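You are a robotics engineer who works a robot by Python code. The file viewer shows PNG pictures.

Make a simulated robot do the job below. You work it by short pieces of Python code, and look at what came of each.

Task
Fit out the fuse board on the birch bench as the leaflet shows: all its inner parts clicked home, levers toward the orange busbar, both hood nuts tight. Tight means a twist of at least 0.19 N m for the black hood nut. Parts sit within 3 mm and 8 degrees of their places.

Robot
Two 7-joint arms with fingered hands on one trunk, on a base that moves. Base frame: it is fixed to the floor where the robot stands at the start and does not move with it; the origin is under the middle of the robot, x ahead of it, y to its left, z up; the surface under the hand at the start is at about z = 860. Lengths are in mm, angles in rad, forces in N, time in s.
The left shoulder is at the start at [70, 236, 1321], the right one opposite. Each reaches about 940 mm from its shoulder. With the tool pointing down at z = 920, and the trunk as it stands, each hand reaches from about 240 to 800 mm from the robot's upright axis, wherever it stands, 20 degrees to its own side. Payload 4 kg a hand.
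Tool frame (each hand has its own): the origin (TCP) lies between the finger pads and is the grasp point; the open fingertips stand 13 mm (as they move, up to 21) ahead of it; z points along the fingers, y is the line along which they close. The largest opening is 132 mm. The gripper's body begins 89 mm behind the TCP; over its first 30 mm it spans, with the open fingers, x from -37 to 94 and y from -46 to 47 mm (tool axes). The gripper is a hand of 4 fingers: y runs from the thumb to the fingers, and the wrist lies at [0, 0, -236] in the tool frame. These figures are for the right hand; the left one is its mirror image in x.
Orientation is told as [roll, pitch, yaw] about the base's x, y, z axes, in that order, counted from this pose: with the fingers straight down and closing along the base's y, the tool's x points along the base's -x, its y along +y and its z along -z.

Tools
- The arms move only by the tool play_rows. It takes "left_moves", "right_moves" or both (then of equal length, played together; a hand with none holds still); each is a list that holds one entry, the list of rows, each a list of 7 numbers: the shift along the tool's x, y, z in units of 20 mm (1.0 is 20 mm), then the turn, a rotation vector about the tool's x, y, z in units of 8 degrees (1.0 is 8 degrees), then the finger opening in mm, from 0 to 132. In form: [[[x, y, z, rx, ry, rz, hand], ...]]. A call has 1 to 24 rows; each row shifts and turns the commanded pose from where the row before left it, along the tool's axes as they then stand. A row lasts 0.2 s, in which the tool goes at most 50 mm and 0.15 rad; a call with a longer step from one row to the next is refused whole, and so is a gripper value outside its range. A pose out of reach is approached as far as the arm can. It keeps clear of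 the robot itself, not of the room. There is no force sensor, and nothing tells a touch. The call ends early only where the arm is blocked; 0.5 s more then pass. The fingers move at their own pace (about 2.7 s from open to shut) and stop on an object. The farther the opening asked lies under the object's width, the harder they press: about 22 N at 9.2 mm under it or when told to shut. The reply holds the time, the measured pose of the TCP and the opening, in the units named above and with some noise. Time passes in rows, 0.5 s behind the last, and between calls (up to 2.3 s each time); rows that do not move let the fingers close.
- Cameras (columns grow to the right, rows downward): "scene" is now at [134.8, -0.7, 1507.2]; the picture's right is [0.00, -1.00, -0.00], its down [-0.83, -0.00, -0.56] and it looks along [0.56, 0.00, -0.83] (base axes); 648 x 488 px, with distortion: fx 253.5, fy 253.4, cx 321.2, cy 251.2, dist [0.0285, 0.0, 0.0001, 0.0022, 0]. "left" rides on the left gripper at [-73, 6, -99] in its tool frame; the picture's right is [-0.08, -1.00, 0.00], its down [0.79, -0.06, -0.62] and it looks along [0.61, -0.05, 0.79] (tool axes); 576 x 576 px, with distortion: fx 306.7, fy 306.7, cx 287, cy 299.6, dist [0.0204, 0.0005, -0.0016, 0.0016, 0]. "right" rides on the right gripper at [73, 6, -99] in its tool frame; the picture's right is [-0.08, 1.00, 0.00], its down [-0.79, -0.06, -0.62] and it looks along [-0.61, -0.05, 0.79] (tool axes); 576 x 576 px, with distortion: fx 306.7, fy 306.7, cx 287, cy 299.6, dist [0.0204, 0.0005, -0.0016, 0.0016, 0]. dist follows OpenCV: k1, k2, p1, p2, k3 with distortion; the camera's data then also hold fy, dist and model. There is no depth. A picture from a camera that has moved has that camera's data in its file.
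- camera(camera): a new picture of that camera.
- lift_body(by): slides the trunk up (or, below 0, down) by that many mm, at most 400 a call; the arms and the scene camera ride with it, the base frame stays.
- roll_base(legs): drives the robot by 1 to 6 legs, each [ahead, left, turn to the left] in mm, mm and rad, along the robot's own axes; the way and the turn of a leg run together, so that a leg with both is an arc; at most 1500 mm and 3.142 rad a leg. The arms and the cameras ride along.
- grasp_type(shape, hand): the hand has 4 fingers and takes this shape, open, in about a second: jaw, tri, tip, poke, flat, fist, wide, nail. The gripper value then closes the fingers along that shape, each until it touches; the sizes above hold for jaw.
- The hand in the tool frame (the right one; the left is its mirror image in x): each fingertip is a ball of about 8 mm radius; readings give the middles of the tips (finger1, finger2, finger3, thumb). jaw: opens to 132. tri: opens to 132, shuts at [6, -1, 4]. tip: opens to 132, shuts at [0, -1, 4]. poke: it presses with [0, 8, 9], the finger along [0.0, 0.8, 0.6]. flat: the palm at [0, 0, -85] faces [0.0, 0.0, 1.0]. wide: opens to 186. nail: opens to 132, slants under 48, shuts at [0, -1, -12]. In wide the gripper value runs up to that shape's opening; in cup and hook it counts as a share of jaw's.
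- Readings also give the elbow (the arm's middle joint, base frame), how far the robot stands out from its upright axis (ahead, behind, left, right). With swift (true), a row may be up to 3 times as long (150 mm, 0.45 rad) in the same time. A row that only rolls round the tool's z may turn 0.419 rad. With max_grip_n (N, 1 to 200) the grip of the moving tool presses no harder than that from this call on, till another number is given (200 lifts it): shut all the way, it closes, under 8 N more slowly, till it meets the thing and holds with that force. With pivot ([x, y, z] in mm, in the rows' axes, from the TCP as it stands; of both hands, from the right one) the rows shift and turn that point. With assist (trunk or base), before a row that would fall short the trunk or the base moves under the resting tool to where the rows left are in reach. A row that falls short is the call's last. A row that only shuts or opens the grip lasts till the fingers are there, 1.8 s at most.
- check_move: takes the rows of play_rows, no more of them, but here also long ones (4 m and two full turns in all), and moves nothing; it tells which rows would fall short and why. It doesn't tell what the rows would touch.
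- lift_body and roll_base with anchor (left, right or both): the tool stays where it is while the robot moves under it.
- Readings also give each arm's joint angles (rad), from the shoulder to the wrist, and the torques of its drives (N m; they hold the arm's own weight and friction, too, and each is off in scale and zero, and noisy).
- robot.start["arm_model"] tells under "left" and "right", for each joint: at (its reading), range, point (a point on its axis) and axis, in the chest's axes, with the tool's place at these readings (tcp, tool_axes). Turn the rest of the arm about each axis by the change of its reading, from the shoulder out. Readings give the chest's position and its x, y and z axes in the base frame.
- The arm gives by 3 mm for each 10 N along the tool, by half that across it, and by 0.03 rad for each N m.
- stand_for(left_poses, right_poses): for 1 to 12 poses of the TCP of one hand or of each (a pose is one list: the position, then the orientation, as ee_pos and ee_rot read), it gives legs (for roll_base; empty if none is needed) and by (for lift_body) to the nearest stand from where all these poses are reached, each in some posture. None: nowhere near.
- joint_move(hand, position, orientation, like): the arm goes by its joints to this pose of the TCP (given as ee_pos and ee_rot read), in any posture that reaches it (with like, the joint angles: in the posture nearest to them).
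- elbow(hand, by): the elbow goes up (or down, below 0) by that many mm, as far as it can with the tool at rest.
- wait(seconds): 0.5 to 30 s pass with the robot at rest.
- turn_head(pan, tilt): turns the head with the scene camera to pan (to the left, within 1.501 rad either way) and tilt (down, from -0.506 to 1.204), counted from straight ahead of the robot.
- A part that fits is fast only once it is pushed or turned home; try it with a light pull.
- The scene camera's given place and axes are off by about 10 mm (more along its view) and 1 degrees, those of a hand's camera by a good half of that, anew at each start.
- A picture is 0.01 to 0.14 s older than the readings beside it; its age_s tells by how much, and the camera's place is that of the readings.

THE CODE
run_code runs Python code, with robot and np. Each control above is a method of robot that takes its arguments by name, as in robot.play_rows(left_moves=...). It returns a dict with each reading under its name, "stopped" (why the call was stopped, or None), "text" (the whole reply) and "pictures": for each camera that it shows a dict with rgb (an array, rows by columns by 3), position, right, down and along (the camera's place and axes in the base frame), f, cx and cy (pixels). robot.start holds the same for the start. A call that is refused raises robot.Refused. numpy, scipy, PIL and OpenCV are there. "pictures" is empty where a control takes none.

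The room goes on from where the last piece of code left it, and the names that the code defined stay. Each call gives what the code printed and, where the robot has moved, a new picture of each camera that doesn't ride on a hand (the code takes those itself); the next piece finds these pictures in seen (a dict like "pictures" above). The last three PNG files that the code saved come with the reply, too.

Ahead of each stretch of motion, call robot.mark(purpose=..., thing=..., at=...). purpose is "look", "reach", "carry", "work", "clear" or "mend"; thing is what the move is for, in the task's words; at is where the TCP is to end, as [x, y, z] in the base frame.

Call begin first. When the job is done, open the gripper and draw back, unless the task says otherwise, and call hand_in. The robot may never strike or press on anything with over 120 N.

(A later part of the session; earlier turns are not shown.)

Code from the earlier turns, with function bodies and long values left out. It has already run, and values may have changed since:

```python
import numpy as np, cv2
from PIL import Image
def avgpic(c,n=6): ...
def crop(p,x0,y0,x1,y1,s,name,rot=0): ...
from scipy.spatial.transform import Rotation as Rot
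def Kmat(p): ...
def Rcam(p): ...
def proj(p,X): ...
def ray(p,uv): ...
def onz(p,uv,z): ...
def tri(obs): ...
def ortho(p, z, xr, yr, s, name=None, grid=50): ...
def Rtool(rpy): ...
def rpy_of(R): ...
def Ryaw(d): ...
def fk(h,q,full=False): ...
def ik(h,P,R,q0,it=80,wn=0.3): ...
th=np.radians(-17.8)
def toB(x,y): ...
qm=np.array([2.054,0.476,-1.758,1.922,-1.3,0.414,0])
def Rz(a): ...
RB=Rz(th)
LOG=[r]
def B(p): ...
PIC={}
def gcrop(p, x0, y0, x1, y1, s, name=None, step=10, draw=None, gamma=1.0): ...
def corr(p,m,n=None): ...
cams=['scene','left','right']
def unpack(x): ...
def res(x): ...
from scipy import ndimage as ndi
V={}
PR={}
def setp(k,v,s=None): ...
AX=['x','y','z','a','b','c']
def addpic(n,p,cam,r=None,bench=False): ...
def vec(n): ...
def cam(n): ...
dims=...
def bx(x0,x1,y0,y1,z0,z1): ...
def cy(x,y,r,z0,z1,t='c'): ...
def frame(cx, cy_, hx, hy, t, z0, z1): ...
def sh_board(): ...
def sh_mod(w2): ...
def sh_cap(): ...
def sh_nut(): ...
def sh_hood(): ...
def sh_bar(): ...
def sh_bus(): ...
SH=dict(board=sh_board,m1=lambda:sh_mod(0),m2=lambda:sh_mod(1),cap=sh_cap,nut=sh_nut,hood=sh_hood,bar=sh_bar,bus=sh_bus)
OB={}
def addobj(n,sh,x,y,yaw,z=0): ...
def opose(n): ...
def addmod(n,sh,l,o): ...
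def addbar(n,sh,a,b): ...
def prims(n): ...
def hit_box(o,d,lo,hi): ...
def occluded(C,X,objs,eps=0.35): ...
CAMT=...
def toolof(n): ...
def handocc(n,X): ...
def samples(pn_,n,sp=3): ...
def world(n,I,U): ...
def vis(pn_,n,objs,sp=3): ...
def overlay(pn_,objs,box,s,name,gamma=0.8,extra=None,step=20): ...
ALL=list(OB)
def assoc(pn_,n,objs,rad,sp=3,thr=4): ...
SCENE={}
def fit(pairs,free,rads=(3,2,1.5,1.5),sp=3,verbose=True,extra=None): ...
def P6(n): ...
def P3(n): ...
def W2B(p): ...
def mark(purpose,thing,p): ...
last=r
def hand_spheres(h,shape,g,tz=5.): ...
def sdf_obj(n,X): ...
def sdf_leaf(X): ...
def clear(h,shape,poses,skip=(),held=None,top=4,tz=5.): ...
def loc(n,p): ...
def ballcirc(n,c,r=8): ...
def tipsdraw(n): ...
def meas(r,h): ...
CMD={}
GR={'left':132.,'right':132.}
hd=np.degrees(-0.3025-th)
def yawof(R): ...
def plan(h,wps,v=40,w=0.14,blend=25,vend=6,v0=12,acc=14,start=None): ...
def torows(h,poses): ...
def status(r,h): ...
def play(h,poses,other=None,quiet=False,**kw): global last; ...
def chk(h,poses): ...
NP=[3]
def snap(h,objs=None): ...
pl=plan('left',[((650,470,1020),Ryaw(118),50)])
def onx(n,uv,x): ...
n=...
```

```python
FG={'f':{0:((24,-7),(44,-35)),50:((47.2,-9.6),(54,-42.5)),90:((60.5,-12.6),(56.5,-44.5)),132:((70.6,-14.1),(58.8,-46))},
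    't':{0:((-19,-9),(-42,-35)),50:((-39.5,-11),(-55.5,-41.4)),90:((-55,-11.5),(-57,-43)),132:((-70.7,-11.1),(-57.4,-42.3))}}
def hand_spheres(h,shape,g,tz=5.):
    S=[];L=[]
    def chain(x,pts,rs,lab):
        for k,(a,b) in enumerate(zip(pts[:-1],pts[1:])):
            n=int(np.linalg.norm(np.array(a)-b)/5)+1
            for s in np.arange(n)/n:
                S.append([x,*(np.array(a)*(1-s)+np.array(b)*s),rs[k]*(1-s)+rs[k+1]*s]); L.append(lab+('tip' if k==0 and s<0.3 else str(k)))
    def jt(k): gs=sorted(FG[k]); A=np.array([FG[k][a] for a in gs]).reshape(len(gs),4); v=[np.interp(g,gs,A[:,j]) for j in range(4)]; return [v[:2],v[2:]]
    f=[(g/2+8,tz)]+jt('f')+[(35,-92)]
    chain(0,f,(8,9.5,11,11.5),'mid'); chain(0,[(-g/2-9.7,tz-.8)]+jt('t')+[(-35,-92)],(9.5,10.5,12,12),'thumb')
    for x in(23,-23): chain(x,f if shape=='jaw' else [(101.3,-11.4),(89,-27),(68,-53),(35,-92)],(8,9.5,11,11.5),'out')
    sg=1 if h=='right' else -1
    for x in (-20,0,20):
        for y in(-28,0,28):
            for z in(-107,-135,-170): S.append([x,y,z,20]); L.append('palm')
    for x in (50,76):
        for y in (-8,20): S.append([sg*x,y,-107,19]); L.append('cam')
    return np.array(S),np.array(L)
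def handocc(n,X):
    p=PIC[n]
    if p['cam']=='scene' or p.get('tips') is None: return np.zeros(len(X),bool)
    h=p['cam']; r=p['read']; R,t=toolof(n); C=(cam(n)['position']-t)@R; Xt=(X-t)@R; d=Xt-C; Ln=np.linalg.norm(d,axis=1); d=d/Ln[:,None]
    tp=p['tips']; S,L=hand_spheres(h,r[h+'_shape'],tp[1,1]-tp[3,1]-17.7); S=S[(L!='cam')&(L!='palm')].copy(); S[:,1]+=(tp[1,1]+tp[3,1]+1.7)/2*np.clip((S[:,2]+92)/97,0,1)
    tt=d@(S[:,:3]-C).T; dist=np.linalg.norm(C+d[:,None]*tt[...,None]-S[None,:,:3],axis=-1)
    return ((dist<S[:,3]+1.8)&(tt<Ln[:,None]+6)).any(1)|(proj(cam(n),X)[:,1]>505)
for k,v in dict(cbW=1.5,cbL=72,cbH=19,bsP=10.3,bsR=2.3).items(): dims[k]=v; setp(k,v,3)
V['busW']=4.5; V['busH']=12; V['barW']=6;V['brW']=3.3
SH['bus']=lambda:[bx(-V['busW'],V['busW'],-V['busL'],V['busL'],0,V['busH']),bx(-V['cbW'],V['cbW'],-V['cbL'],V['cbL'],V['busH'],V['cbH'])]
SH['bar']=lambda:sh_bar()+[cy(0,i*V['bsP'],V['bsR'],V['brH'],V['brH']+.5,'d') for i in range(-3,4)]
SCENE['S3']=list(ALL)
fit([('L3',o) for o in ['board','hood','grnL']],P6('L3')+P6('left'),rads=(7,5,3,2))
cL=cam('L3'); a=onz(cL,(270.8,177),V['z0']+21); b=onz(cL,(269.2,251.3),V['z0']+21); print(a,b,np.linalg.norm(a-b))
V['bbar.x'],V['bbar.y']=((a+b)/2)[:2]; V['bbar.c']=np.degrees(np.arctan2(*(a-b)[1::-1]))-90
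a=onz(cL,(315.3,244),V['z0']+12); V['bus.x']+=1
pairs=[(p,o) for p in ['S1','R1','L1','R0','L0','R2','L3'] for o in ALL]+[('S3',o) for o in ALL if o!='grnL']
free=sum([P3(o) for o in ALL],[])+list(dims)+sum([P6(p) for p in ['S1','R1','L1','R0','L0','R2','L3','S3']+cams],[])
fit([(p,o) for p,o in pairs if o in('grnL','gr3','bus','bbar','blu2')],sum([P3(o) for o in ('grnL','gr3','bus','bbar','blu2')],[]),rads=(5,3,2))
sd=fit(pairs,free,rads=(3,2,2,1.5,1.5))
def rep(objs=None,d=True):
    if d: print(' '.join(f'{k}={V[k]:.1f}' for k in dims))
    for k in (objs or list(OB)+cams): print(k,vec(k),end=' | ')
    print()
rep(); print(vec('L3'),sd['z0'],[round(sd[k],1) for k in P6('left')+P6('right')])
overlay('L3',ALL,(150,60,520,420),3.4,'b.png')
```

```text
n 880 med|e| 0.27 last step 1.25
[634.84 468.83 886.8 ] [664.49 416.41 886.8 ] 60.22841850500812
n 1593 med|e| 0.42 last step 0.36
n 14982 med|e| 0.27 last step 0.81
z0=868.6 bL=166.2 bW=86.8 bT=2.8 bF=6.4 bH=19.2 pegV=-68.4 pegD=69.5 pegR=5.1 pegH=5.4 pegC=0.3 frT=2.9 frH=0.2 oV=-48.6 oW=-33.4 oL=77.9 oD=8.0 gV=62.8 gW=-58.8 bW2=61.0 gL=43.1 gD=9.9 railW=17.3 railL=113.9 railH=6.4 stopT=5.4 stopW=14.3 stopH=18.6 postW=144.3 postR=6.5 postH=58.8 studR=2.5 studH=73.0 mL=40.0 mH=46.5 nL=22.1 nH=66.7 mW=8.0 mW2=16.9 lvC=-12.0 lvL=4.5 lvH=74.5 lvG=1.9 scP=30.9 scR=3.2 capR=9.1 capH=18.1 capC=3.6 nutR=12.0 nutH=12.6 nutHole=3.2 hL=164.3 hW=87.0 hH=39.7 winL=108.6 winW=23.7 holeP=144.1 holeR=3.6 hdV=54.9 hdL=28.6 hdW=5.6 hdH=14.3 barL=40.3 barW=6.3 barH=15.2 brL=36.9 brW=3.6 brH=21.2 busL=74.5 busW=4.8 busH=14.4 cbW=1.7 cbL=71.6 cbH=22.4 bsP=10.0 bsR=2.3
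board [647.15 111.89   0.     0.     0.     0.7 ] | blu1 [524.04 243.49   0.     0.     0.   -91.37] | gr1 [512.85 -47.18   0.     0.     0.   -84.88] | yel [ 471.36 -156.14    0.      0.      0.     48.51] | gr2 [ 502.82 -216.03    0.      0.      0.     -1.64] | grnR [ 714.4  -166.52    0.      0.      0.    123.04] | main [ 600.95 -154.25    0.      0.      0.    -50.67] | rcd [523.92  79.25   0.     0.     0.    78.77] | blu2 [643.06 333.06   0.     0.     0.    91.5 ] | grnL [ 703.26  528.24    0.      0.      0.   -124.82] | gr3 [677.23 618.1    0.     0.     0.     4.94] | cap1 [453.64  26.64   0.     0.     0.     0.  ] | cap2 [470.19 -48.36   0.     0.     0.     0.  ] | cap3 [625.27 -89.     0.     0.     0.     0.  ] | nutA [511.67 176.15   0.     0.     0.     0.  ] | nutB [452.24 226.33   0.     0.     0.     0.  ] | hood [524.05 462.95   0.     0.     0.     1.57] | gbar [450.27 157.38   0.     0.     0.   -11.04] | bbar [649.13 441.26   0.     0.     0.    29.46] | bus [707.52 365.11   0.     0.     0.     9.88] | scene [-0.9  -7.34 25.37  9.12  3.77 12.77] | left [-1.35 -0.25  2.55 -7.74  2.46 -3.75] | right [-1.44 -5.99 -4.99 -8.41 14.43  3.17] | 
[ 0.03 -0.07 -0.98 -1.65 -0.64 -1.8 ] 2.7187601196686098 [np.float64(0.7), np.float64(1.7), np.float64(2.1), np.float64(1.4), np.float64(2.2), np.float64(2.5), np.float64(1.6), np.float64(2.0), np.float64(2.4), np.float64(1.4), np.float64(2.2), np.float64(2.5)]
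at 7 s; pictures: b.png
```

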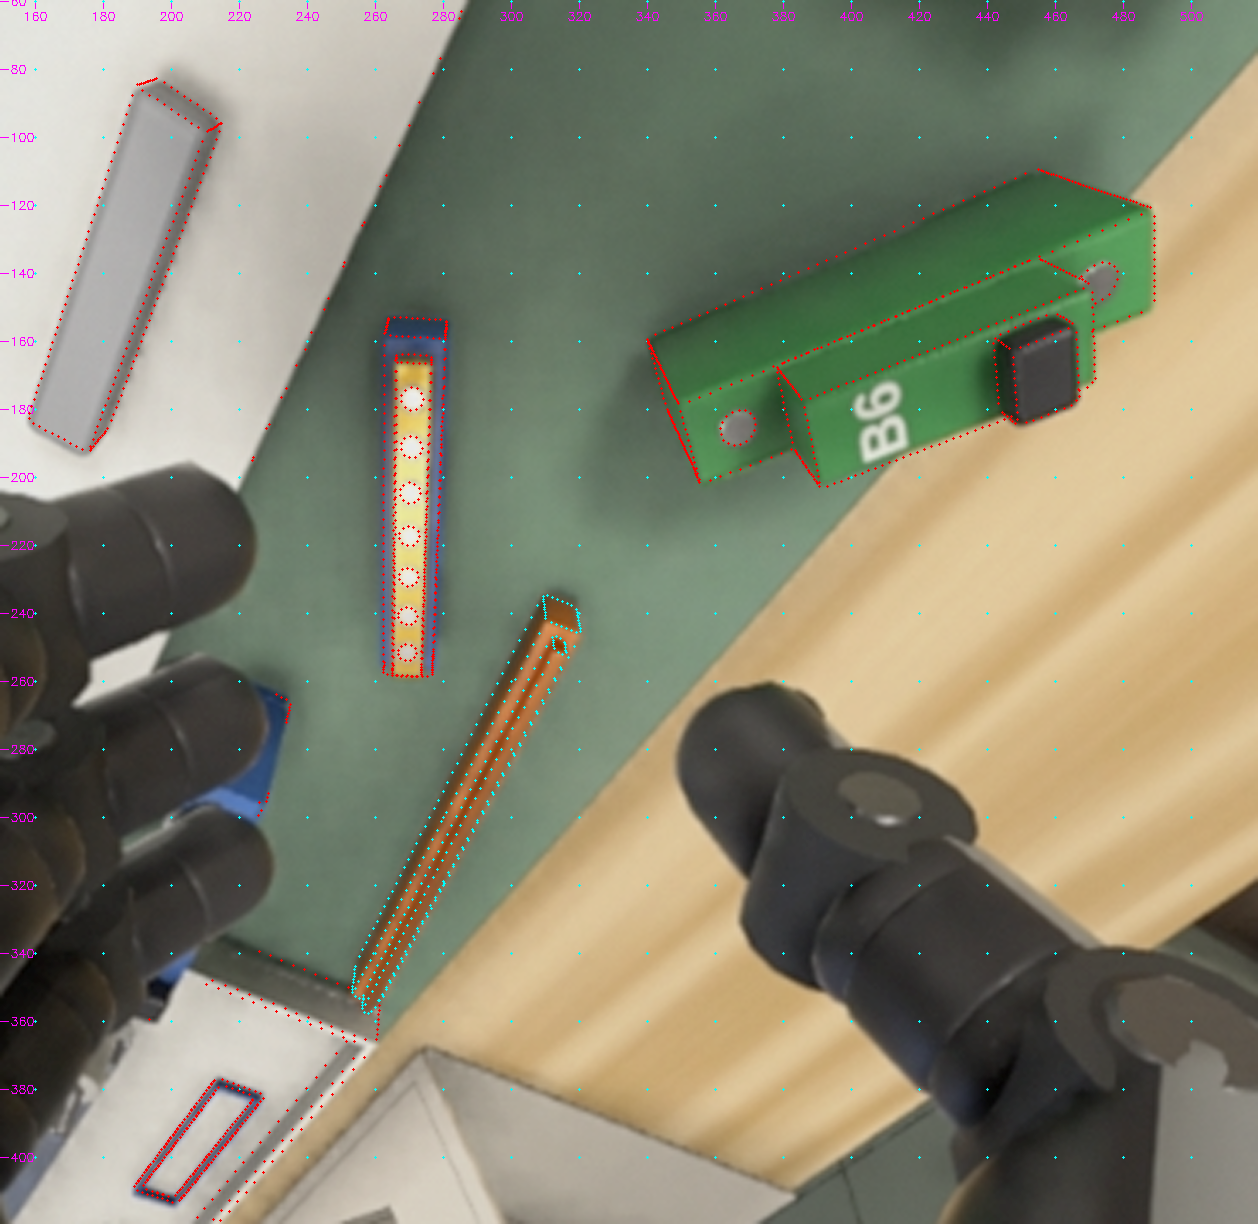

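```python
setp('frH',3,0.3); setp('frT',2.2,0.2); setp('pegC',1.2,0.2)
def chest(r=None):
    rs=LOG[-4:] if r is None else [r]
    return RB.T@np.mean([a['chest position'] for a in rs],0),RB.T@np.mean([a['chest axes'] for a in rs],0)
Cp,Cr=chest(); print(Cp,Cr)
p_,r_=fk('right',last['right_joint angles']); print(Cp+Cr@p_, meas(last,'right')[0])
def ikb(h,P,R,q0=None,**k):
    Cp,Cr=chest(); return ik(h,Cr.T@(np.array(P,float)-Cp),Cr.T@R,last[h+'_joint angles'] if q0 is None else q0,**k)
q1,e,er,mg=ikb('right',[452,20,1040],Ryaw(35),qm); print(q1,e,er,mg)
q0=np.array(last['right_joint angles'])
for s in np.linspace(0,1,11):
    p_,r_,pts,_=fk('right',q0+(q1-q0)*s,True); print(round(s,1),(Cp+Cr@p_).round(),(Cr@r_)[:,2],(Cp+Cr@pts[3]).round())
for c,ps in [('cap1',(0,15,30,40,50)),('cap2',(0,5,10,15,20)),('cap3',(0,15,30,45,60,75))]:
    for psi in ps: print(c,psi,clear('right','tip',[(loc(c,[0,0,16]),Ryaw(psi),32)],skip=(c,'mat'),top=2))
for i in (1,0,-1):
    for psi in (-10,-5,0,5): print('peg',i,psi,clear('right','tip',[(loc('board',[V['pegV'],70*i,22]),Ryaw(psi),28)],skip=('mat',),top=3))
```

```text
[  65.33  139.9  1320.7 ] [[ 0.82 -0.58 -0.  ]
 [ 0.58  0.82 -0.  ]
 [ 0.   -0.    1.  ]]
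[ 617.59  164.66 1177.52] [ 536.48 -154.39 1171.5 ]
[ 2.05  1.52 -1.85  2.51 -1.47  0.18  1.23] 90.48468950197352 0.28512505049075904 0.0
0.0 [ 618.  165. 1178.] [ 0.01  0.   -1.  ] [ 493.  -99. 1561.]
0.1 [ 646.   84. 1199.] [ 0.09  0.01 -1.  ] [ 456. -162. 1564.]
0.2 [ 651.   17. 1202.] [ 0.12  0.04 -0.99] [ 423. -219. 1548.]
0.3 [ 640.  -27. 1185.] [ 0.12  0.1  -0.99] [ 398. -266. 1515.]
0.4 [ 621.  -45. 1157.] [ 0.1   0.16 -0.98] [ 384. -301. 1472.]
0.5 [ 600.  -38. 1125.] [ 0.06  0.23 -0.97] [ 383. -321. 1426.]
0.6 [ 579.  -14. 1098.] [ 0.01  0.29 -0.96] [ 395. -328. 1382.]
0.7 [ 558.   18. 1079.] [-0.03  0.32 -0.95] [ 415. -322. 1349.]
0.8 [ 540.   47. 1068.] [-0.06  0.31 -0.95] [ 442. -308. 1329.]
0.9 [ 526.   67. 1063.] [-0.05  0.27 -0.96] [ 469. -289. 1325.]
1.0 [ 521.   73. 1063.] [-0.01  0.2  -0.98] [ 491. -270. 1338.]
cap1 0 [('gbar', (3.8, 'outtip')), ('rcd', (21.4, 'out2'))]
cap1 15 [('gbar', (-1.7, 'outtip')), ('gr1', (24.3, 'thumb2'))]
cap1 30 [('gbar', (9.9, 'outtip')), ('gr1', (12.6, 'thumb2'))]
cap1 40 [('gr1', (5.6, 'thumb2')), ('gbar', (24.3, 'outtip'))]
cap1 50 [('gr1', (0.5, 'thumb2')), ('rcd', (32.5, 'thumb0'))]
cap2 0 [('rcd', (-2.7, 'out0')), ('cap1', (14.1, 'outtip'))]
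cap2 5 [('rcd', (4.7, 'out1')), ('cap1', (15.1, 'outtip'))]
cap2 10 [('rcd', (12.1, 'out1')), ('yel', (15.4, 'thumb2'))]
cap2 15 [('yel', (14.5, 'thumb2')), ('gr1', (15.3, 'thumb1'))]
cap2 20 [('gr1', (11.2, 'thumb1')), ('yel', (14.7, 'thumb2'))]
cap3 0 [('board', (-7.4, 'mid0')), ('main', (-0.8, 'thumb2'))]
cap3 15 [('board', (-6.5, 'mid0')), ('main', (10.4, 'thumb2'))]
cap3 30 [('board', (-5.0, 'mid0')), ('main', (23.1, 'thumb2'))]
cap3 45 [('board', (-0.9, 'mid1')), ('gr1', (9.6, 'outtip'))]
cap3 60 [('gr1', (-3.9, 'outtip')), ('board', (6.1, 'mid1'))]
cap3 75 [('gr1', (-9.6, 'outtip')), ('board', (15.0, 'mid1'))]
peg 1 -10 [('board', (1.2, 'thumbtip')), ('hood', (7.1, 'outtip')), ('blu2', (16.1, 'outtip'))]
peg 1 -5 [('board', (1.9, 'thumbtip')), ('hood', (7.7, 'outtip')), ('blu1', (18.4, 'out1'))]
peg 1 0 [('board', (1.9, 'thumbtip')), ('hood', (9.1, 'outtip')), ('blu1', (12.0, 'out1'))]
peg 1 5 [('board', (1.9, 'thumbtip')), ('blu1', (5.1, 'out0')), ('hood', (8.5, 'outtip'))]
peg 0 -10 [('board', (1.2, 'thumbtip')), ('rcd', (19.7, 'thumb2')), ('blu1', (30.8, 'out1'))]
peg 0 -5 [('board', (1.9, 'thumbtip')), ('blu1', (23.1, 'out1')), ('rcd', (23.5, 'thumb1'))]
peg 0 0 [('board', (1.9, 'thumbtip')), ('blu1', (15.5, 'out1')), ('rcd', (25.8, 'thumbtip'))]
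peg 0 5 [('board', (1.9, 'thumbtip')), ('blu1', (7.6, 'out0')), ('rcd', (25.6, 'midtip'))]
peg -1 -10 [('board', (1.2, 'thumbtip')), ('rcd', (17.6, 'out1')), ('gr1', (42.7, 'thumb2'))]
peg -1 -5 [('board', (1.9, 'thumbtip')), ('rcd', (11.4, 'out1')), ('gr1', (46.7, 'thumb2'))]
peg -1 0 [('board', (1.9, 'thumbtip')), ('rcd', (5.8, 'out1')), ('nutA', (40.9, 'outtip'))]
peg -1 5 [('rcd', (1.7, 'out1')), ('board', (1.9, 'thumbtip')), ('nutA', (36.4, 'outtip'))]
at 7 s; pictures: none, as the robot has not moved
```

```python
def chest(r=None):
    rs=LOG[-4:] if r is None else [r]
    return RB.T@np.mean([a['chest position'] for a in rs],0),RB.T@np.mean([a['chest axes'] for a in rs],0).T
Cp,Cr=chest()
p_,r_=fk('right',last['right_joint angles']); print(Cp+Cr@p_, meas(last,'right')[0])
p_,r_=fk('left',last['left_joint angles']); print(Cp+Cr@p_, meas(last,'left')[0])
q1,e,er,mg=ikb('right',[460,10,1040],Ryaw(28),qm); print(q1,e,er,mg)
for s in np.linspace(0,1,11):
    p_,r_,pts,_=fk('right',q0+(q1-q0)*s,True); print(round(s,1),(Cp+Cr@p_).round(),(Cr@r_)[:,2],(Cp+Cr@pts[3]).round())
```

```text
[ 532.75 -153.4  1173.69] [ 536.48 -154.39 1171.5 ]
[ 645.54  471.51 1023.48] [ 647.48  470.14 1020.5 ]
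[ 2.05  0.57 -2.02  2.26 -1.18  0.2   1.16] 2.477747184196161e-13 4.671984819025313e-16 0.2516258087742216
0.0 [ 533. -153. 1174.] [ 0. -0. -1.] [ 283. -301. 1559.]
0.1 [ 518. -234. 1184.] [ 0.09  0.07 -0.99] [ 213. -354. 1539.]
0.2 [ 496. -272. 1164.] [ 0.16  0.19 -0.97] [ 160. -397. 1492.]
0.3 [ 483. -264. 1128.] [ 0.19  0.33 -0.92] [ 136. -426. 1428.]
0.4 [ 484. -216. 1093.] [ 0.19  0.47 -0.86] [ 144. -440. 1361.]
0.5 [ 490. -142. 1072.] [ 0.13  0.59 -0.8 ] [ 182. -439. 1308.]
0.6 [ 488.  -60. 1065.] [ 0.03  0.64 -0.77] [ 241. -423. 1280.]
0.7 [ 474.   10. 1063.] [-0.07  0.6  -0.79] [ 306. -395. 1283.]
0.8 [ 455.   50. 1056.] [-0.13  0.48 -0.87] [ 364. -355. 1318.]
0.9 [ 446.   50. 1044.] [-0.11  0.27 -0.96] [ 403. -307. 1377.]
1.0 [ 460.   10. 1040.] [-0. -0. -1.] [ 414. -254. 1451.]
at 7 s; pictures: none, as the robot has not moved
```

```python
P=np.array([460,18,1020.]); R=Ryaw(28)
q1=ikb('right',P,R,qm)[0]
mark('reach','black cap',loc('cap1',[0,0,16]))
r=robot.joint_move(hand='right',position=W2B(P).tolist(),orientation=rpy_of(RB@R).tolist(),like=q1.tolist()); last=r; LOG.append(r)
CMD['right']=(P,R); status(r,'right')
n=snap('right'); print(n)
overlay(n,ALL,(0,0,576,576),2,'b.png')
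```

```text
right t=13.6 stop=None cmd=[ 460.   18. 1020.] yaw=28.0 meas-cmd=[0.25 0.9  0.8 ] rot(mrad)=[ 0. -1. -4.] grip=132.0 tips=[[23.0, 101.8, -11.7], [-0.1, 73.5, 5.0], [-23.6, 101.8, -12.4], [-0.2, -76.0, 4.7]]
   q=[2.009, 0.531, -2.033, 2.258, -1.159, 0.145, 1.192] tau=[12.94, -1.15, 4.54, -1.41, 0.03, -0.24, -0.04] trunk=[-800.0, 140.0]
R4
at 14 s; pictures: scene, b.png
```

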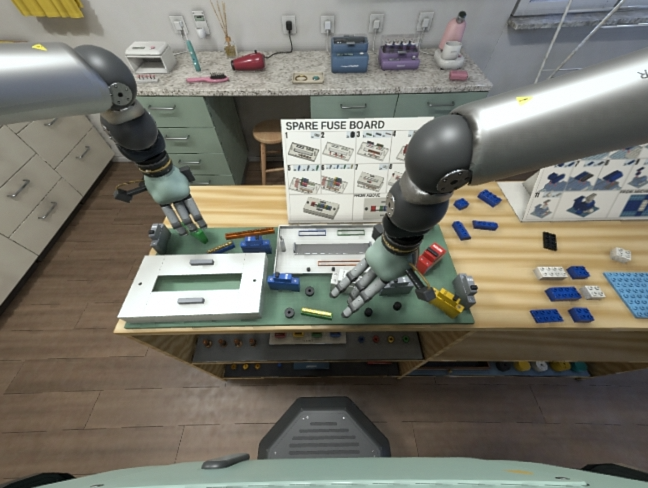

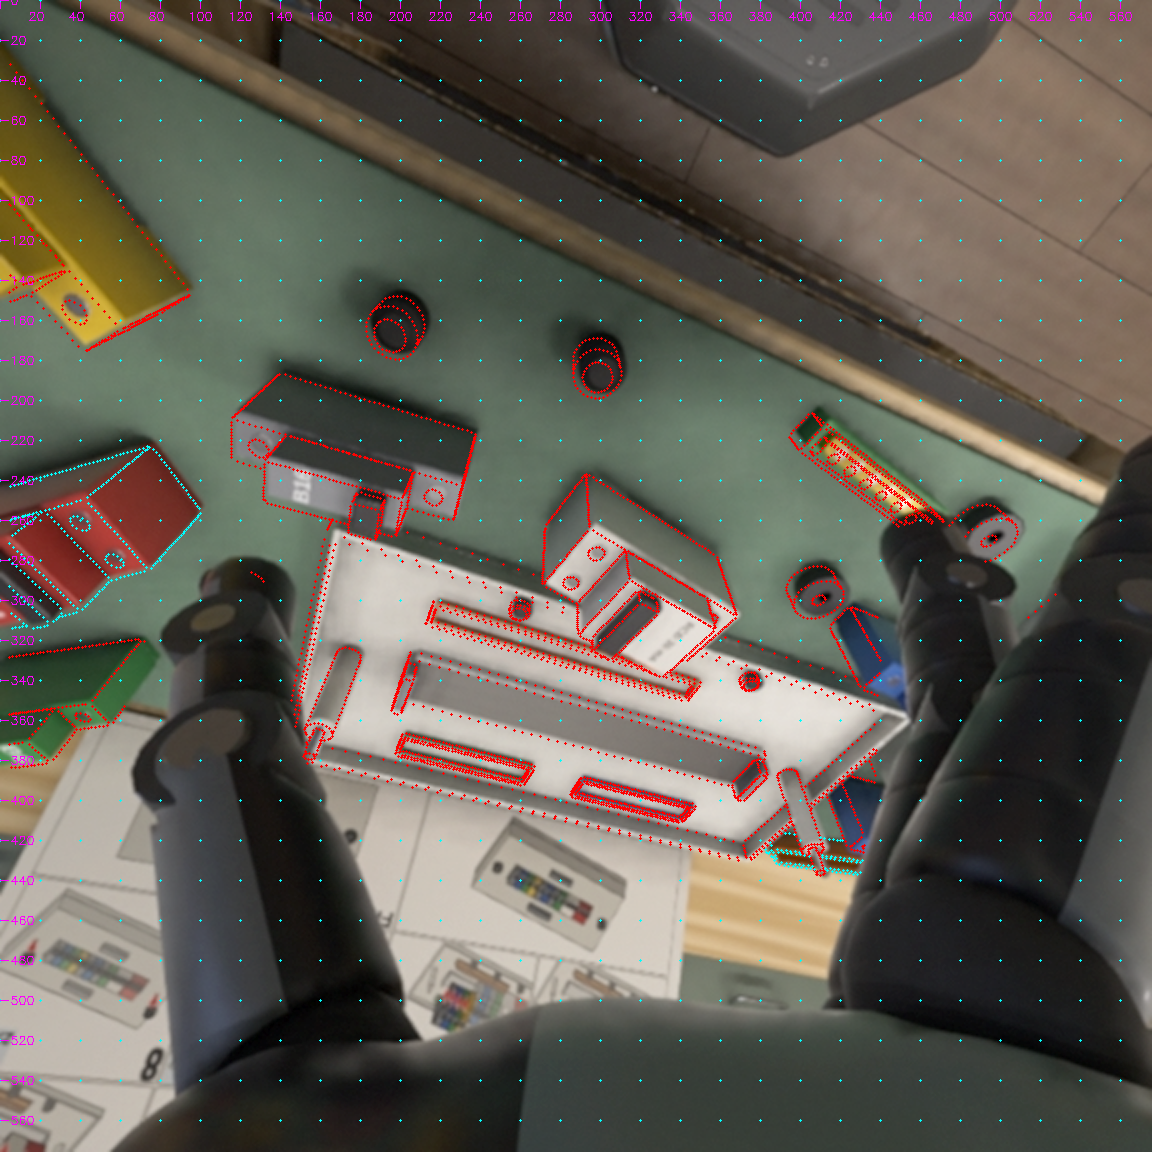

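```python
def orth(M): u,s_,vt=np.linalg.svd(M); return u@vt
for h in CAMT: CAMT[h]=(CAMT[h][0],orth(CAMT[h][1]))
def fuse(n,usecmd=True):
    p=PIC[n]; h=p['cam']
    if h=='scene': return
    t,Rc=CAMT[h]
    if 'raw' not in p: R=Rcam(p)@Rc.T; p['raw']=(p['position']-R@t,R)
    L=[p['raw'],meas(p['read'],h)]
    if usecmd and 'cmd' in p: L.append(p['cmd'])
    P=np.mean([a[0] for a in L],0); R=orth(np.mean([a[1] for a in L[:2]],0))
    p['position']=P+R@t; p['right'],p['down'],p['along']=(R@Rc).T
    for j,s in enumerate([.65,.65,.65,1.3,1.3,1.3]): PR[f'{n}.{AX[j]}']=(0,s)
for k in PIC: fuse(k)
setp('rf',8,0.4); setp('rt',9.5,0.6)
def tipcam(h): # camera in tool frame, with the mount's correction
    t,Rc=CAMT[h]; m=vec(h); return dict(PIC['L1'],position=t+Rc@m[:3],**dict(zip(['right','down','along'],(Rc@Rot.from_rotvec(m[3:]/1000).as_matrix()).T)))
TIPOBS=[]
def tipobs(n,idx,rad=5):
    p=PIC[n]; h=p['cam']; pc=tipcam(h); tp=p['tips']; g=tp[1,1]-tp[3,1]-17.7; out=[]
    if 'fl' not in p: p['fl']=[ndi.spline_filter(ndi.gaussian_filter(255*(p['rgb'][...,c]/255.)**0.9,0.5)) for c in range(3)]
    for i in idx:
        k='t' if i==3 else 'f'; gs=sorted(FG[k]); dip=[np.interp(g,gs,[FG[k][a][0][j] for a in gs]) for j in(0,1)]
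        c=tp[i].copy(); c[0]=round(c[0]/22.8)*22.8; c[2]=4.3 if i==3 else 5; dd=np.array([0,c[1]-dip[0],c[2]-dip[1]]); dd/=np.linalg.norm(dd)
        d=c-pc['position']; d/=np.linalg.norm(d); a=dd-d*(dd@d); a/=np.linalg.norm(a); b=np.cross(d,a); r=V['rt' if i==3 else 'rf']
        for ang in np.radians(np.arange(-70,71,14)):
            e=np.cos(ang)*a+np.sin(ang)*b; uv=proj(pc,c+e*r); nr=proj(pc,c+e*(r+.1))-uv; nr/=np.linalg.norm(nr)
            s=np.arange(-rad,rad+.1,.25); q=uv+s[:,None]*nr
            pr=np.stack([ndi.map_coordinates(f,[q[:,1],q[:,0]],order=3,prefilter=False) for f in p['fl']],-1); gr=(pr[2:]-pr[:-2]).sum(1); j=gr.argmax()
            if gr[j]>10 and 0<j<len(gr)-1: out.append((h,c,i==3,q[j+1],n))
    return out
def tipres():
    out=[]; pcs={h:tipcam(h) for h in CAMT}
    for h,c,th_,d in TIPR:
        pc=pcs[h]; dd=Rcam(pc)@d; v=c-pc['position']; out.append((np.linalg.norm(np.cross(v,dd))-V['rt' if th_ else 'rf'])/1.0)
    return np.array(out)
def mktip():
    global TIPR
    TIPR=[(h,c,t_,ray(dict(PIC['L1'],right=[1,0,0],down=[0,1,0],along=[0,0,1]),uv)[0]) for h,c,t_,uv,n in TIPOBS]
fit([('R4',o) for o in ALL],P6('R4')+P6('right'),rads=(4,3,2))
TIPOBS=tipobs('R2',[1,3],9)+tipobs('R4',[1,3],9)+tipobs('R1',[0],9)+tipobs('L3',[0,1,2,3],9)+tipobs('L1',[0],9); mktip()
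print(len(TIPOBS),tipres().round(1))
pairs+=[('R4',o) for o in ALL]; free+=P6('R4')+['rf','rt']
sd=fit(pairs,free,rads=(2,2,1.5,1.5),extra=tipres)
rep(); print(V['rf'],V['rt'],tipres().round(1)); print([(k,vec(k)) for k in PIC],sd['z0'])
def tipsdraw(n): return [(ballcirc(n,c,V['rt' if i==3 else 'rf']),(0,255,0)) for i,c in enumerate(PIC[n]['tips'])]+[(o[3],(255,0,0)) for o in TIPOBS if o[4]==n]
a=gcrop(PIC['R4'],70,255,190,375,5,draw=tipsdraw('R4'),gamma=0.6); b=gcrop(PIC['R4'],410,235,530,355,5,draw=tipsdraw('R4'),gamma=0.6)
c=gcrop(PIC['L3'],140,190,260,310,5,draw=tipsdraw('L3'),gamma=0.6); d=gcrop(PIC['L3'],320,235,440,355,5,draw=tipsdraw('L3'),gamma=0.6)
Image.fromarray(np.vstack([np.hstack([a,b]),np.hstack([c,d])])).save('a.png')
```

```text
n 2745 med|e| 0.53 last step 0.43
91 [ 0.8  1.8  2.9  3.1  2.4  1.3  0.3 -2.6 -1.3 -0.   0.7  1.7  2.6  3.2  3.2  0.8  1.6  2.8  3.1  2.5 -2.7  0.7 -2.9 -1.4 -0.   0.7  1.6  2.7  3.5  3.2  1.5
  2.5  2.4  1.   0.3 -1.3  1.1  1.   0.8  0.8  0.3  0.1 -0.4 -0.8 -1.1 -1.4 -1.6  1.2  1.2  1.1  0.7  1.7  2.6  1.7  1.1  1.   1.5  2.5  1.   2.4  1.6  1.5
  1.3  0.9  0.5 -0.  -0.5 -1.1 -1.6  0.9  1.5  2.2  2.6  2.8  2.9  2.6  2.2  1.9  1.3  0.4  0.9  0.7  0.9  0.9  0.8  2.1  1.7  0.2 -0.2 -0.5 -0.7]
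n 17080 med|e| 0.31 last step 0.67
z0=871.0 bL=166.3 bW=86.1 bT=1.7 bF=7.4 bH=18.1 pegV=-68.1 pegD=69.7 pegR=5.3 pegH=6.0 pegC=1.0 frT=2.3 frH=2.7 oV=-49.7 oW=-33.2 oL=77.8 oD=7.7 gV=62.2 gW=-58.8 bW2=60.8 gL=43.6 gD=9.6 railW=17.9 railL=113.9 railH=5.8 stopT=5.7 stopW=13.8 stopH=17.9 postW=144.6 postR=6.8 postH=60.5 studR=2.3 studH=75.6 mL=40.1 mH=47.9 nL=22.1 nH=68.0 mW=8.0 mW2=17.0 lvC=-12.0 lvL=4.5 lvH=75.6 lvG=2.0 scP=31.0 scR=3.2 capR=9.2 capH=18.5 capC=3.6 nutR=12.1 nutH=14.1 nutHole=3.1 hL=164.7 hW=87.0 hH=41.0 winL=108.9 winW=23.7 holeP=144.6 holeR=3.6 hdV=54.9 hdL=28.7 hdW=5.6 hdH=14.2 barL=40.1 barW=6.4 barH=14.7 brL=37.0 brW=3.5 brH=22.6 busL=74.7 busW=4.8 busH=14.9 cbW=1.7 cbL=71.8 cbH=23.1 bsP=10.0 bsR=2.3
board [647.31 110.08   0.     0.     0.     0.34] | blu1 [525.79 242.87   0.     0.     0.   -94.89] | gr1 [512.52 -48.75   0.     0.     0.   -85.22] | yel [ 470.49 -157.85    0.      0.      0.     48.19] | gr2 [ 501.74 -218.05    0.      0.      0.     -1.97] | grnR [ 713.73 -169.27    0.      0.      0.    122.94] | main [ 600.4  -156.45    0.      0.      0.    -50.84] | rcd [524.27  78.13   0.     0.     0.    77.89] | blu2 [645.78 332.24   0.     0.     0.    93.24] | grnL [ 705.76  527.54    0.      0.      0.   -125.01] | gr3 [680.57 618.09   0.     0.     0.     4.76] | cap1 [453.31  26.18   0.     0.     0.     0.  ] | cap2 [469.61 -49.38   0.     0.     0.     0.  ] | cap3 [625.17 -91.1    0.     0.     0.     0.  ] | nutA [511.29 175.56   0.     0.     0.     0.  ] | nutB [452.23 226.12   0.     0.     0.     0.  ] | hood [525.8  462.92   0.     0.     0.     1.18] | gbar [449.89 157.52   0.     0.     0.   -11.25] | bbar [650.99 440.66   0.     0.     0.    29.21] | bus [709.49 363.64   0.     0.     0.     9.61] | scene [ -1.84 -11.02  20.8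    7.29   6.87  16.55] | left [-0.35  1.78  0.38 -6.24 -0.79  2.23] | right [-3.87 -1.81 -8.96 -5.3  11.99  6.36] | 
8.311557296115327 9.84303970781227 [-0.2 -0.1  0.3  0.6  0.6  0.3  0.2 -0.8 -0.3  0.1 -0.1  0.   0.1  0.1  0.1 -0.2 -0.3  0.2  0.6  0.7 -3.3  0.6 -1.1 -0.4  0.1 -0.1 -0.1  0.2  0.3  0.1  0.2
  0.4  0.3 -0.4 -0.3 -1.  -0.1 -0.1 -0.1  0.  -0.2 -0.2 -0.4 -0.5 -0.6 -0.7 -0.8 -0.5 -0.4 -0.3 -0.5  0.8  2.1  1.5  1.3  1.5  2.3  3.5 -0.9  0.5 -0.3 -0.
  0.  -0.   0.1 -0.1 -0.1 -0.4 -0.5  0.4  0.5  0.7  0.6  0.5  0.5  0.2 -0.1 -0.1 -0.2 -0.7  0.5  0.1  0.1 -0.1 -0.4  0.9  0.5 -0.9 -1.1 -1.2 -1.2]
[('S0', array([0., 0., 0., 0., 0., 0.])), ('R0', array([-0.22, -0.3 ,  0.54,  1.74,  0.37,  0.78])), ('L0', array([-0.38,  0.01,  0.83,  0.76, -1.38, -0.24])), ('S1', array([ 0.07,  0.08, -0.  , -0.12, -0.06, -0.24])), ('R1', array([ 0.21,  0.4 , -0.41, -0.24,  0.84, -0.25])), ('L1', array([-0.47,  0.16,  0.7 , -0.15, -0.15, -0.47])), ('R2', array([ 0.21,  0.01, -0.81, -0.66,  0.72, -0.1 ])), ('L3', array([ 0.52, -0.06, -0.51, -2.29, -1.25,  0.76])), ('S3', array([ 0.06, -0.06,  0.01,  0.22, -0.14, -0.25])), ('R4', array([ 0.05, -0.19, -0.48,  0.23, -1.38, -0.15]))] 0.6196857538496221
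at 14 s; pictures: a.png
```

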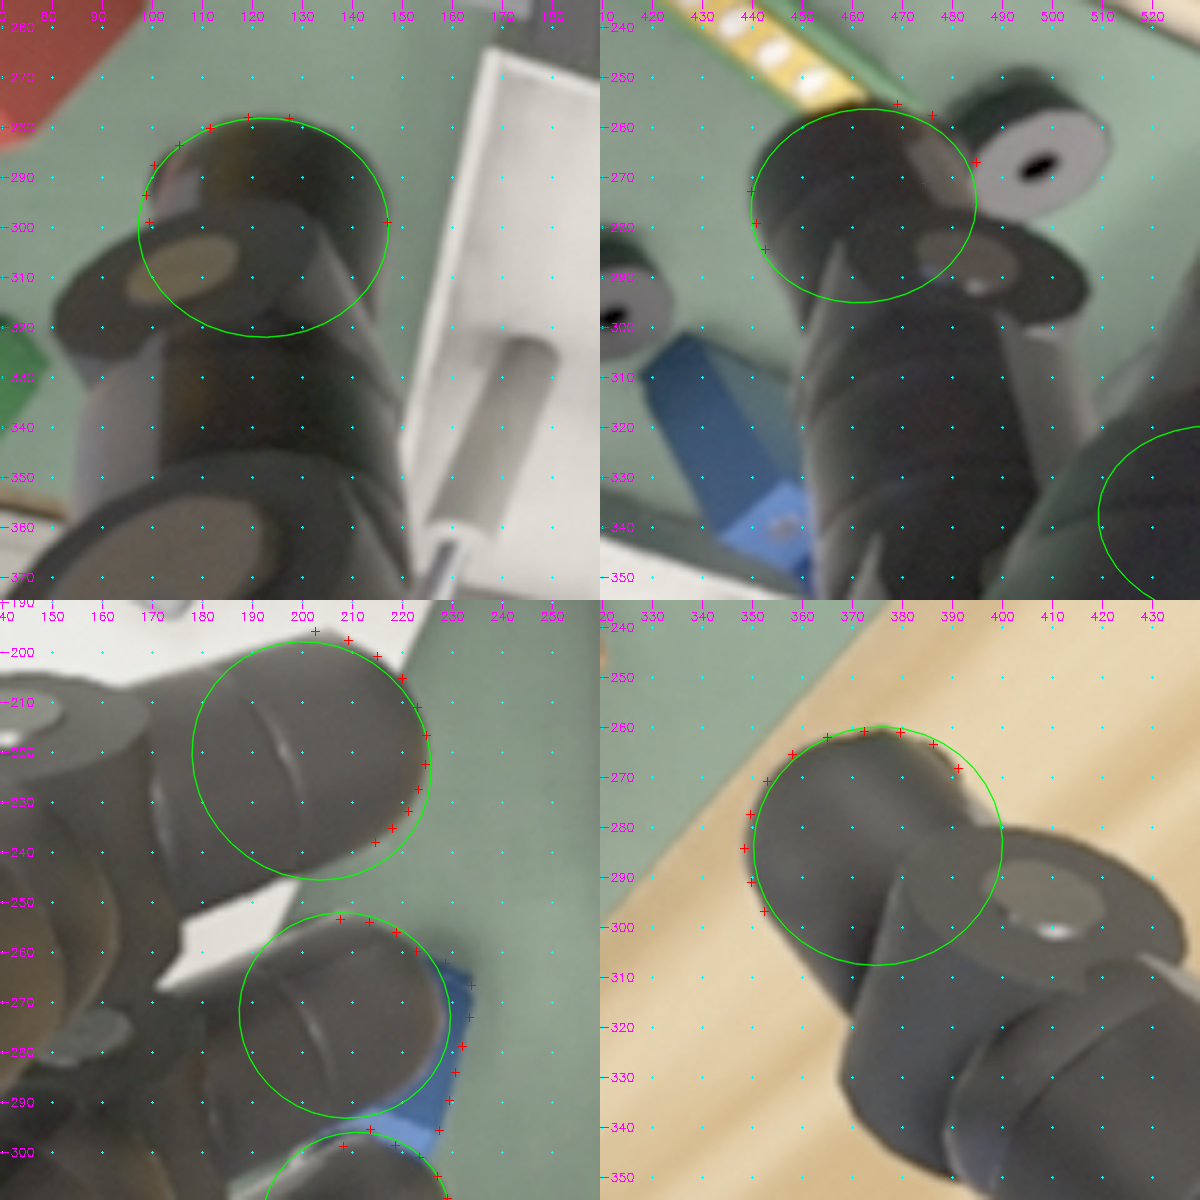

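```python
e=tipres(); TIPOBS=[o for o,a in zip(TIPOBS,e) if abs(a)<1.0 and not(o[4]=='L3' and abs(o[1][0])<5 and not o[2])]; mktip()
def real_g(h,poses,g0=None):
    g=GR[h] if g0 is None else g0; out=[]
    for i,(p,r_,t_) in enumerate(poses):
        g+=np.clip(t_-g,-9,9); out.append((p,r_,g))
    return out
tgt=loc('cap1',[0,0,50])
pl=plan('right',[(tgt,Ryaw(28),34)],v=9.5,v0=9)
print(len(pl),clear('right','tip',real_g('right',pl)))
play('right',pl)
n=snap('right'); fuse(n); print(n)
overlay(n,ALL,(0,0,576,576),2,'b.png')
```

```text
11 [('gr1', (21.6, 'thumb1')), ('cap1', (24.8, 'midtip')), ('gbar', (33.2, 'outtip')), ('mat', (36.3, 'thumbtip'))]
right t=16.2 stop=None cmd=[453.31  26.18 920.97] yaw=28.0 meas-cmd=[ 0.63 -0.06  0.63] rot(mrad)=[ 0.  0. -3.] grip=36.6 tips=[[23.0, 101.8, -11.7], [-0.7, 24.7, 4.6], [-23.6, 101.8, -12.4], [0.4, -28.7, 2.6]]
   q=[1.789, 0.454, -2.143, 2.162, -1.066, -0.094, 1.15] tau=[14.37, 0.39, 4.39, 0.25, 0.04, -0.13, -0.08] trunk=[-800.0, 140.0]
R5
at 16 s; pictures: scene, b.png
```

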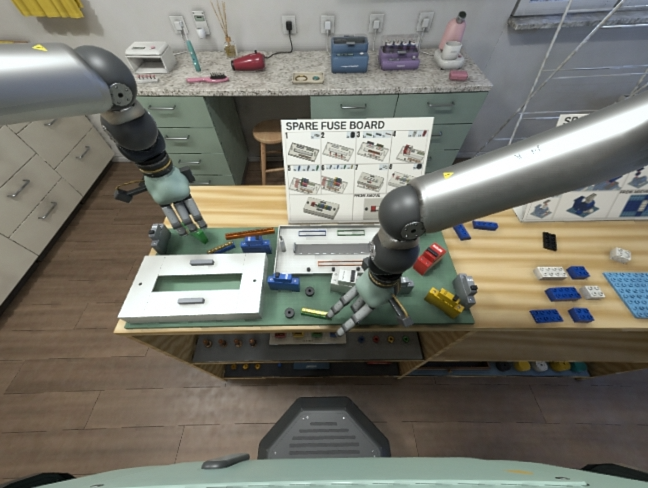

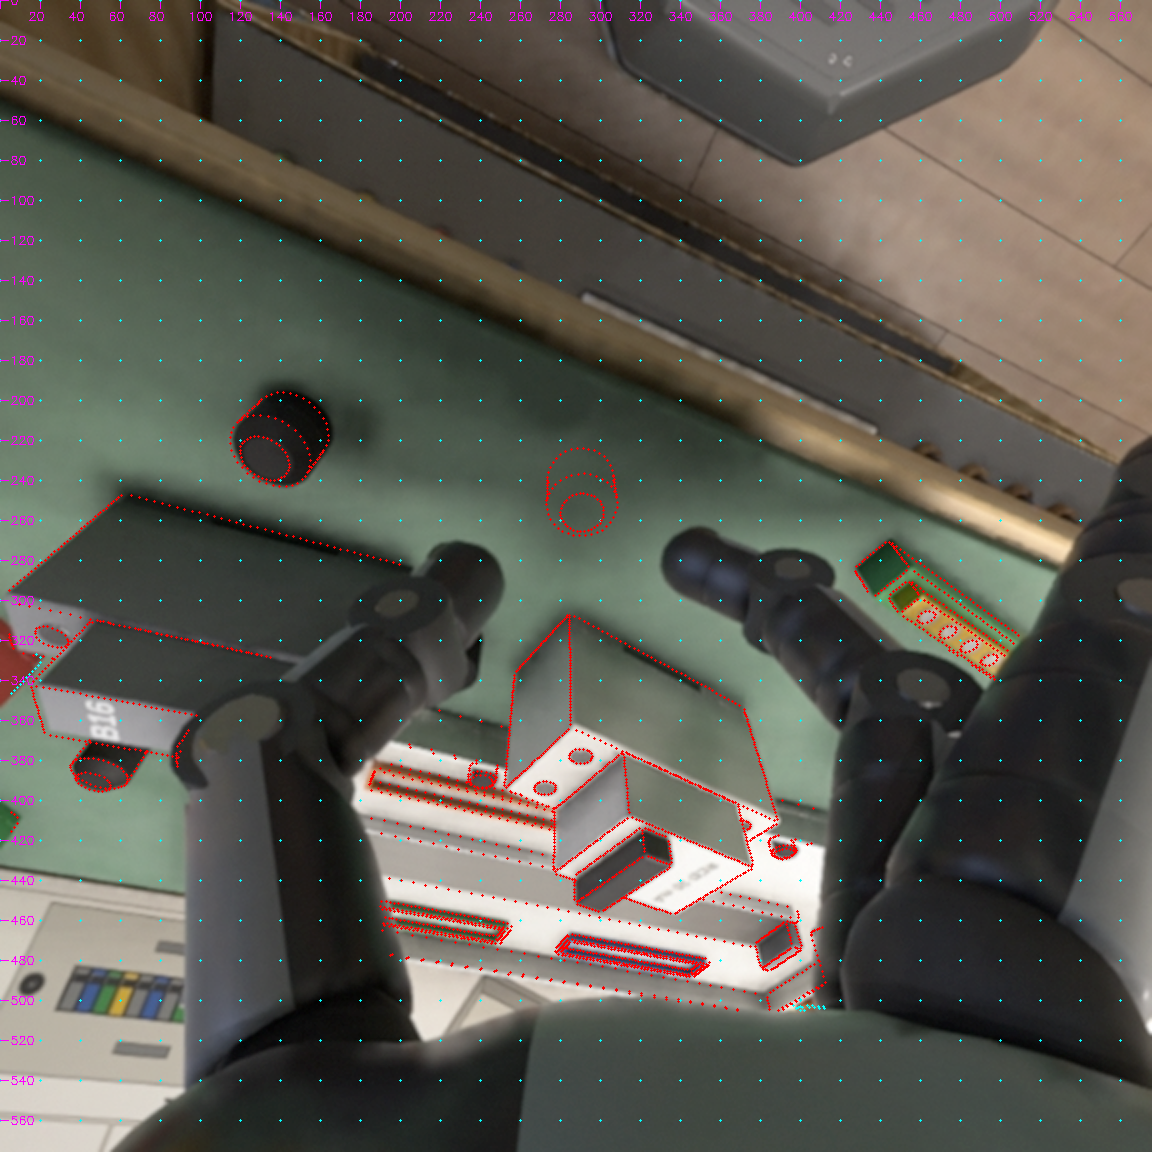

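```python
p=robot.camera(camera='right')['pictures']['right']; print(np.abs(p['rgb'].astype(int)-PIC['R5']['rgb']).mean())
gcrop(p,0,0,576,576,2,'a.png',step=0,gamma=0.6)
s=robot.camera(camera='scene')['pictures']['scene']; gcrop(s,260,200,490,400,5,'b.png',step=0,gamma=0.7)
gcrop(PIC['R4'],150,100,400,300,5,'c.png',step=0,gamma=0.6)
```

```text
1.4067654079861112
at 16 s; pictures: a.png, b.png, c.png
```

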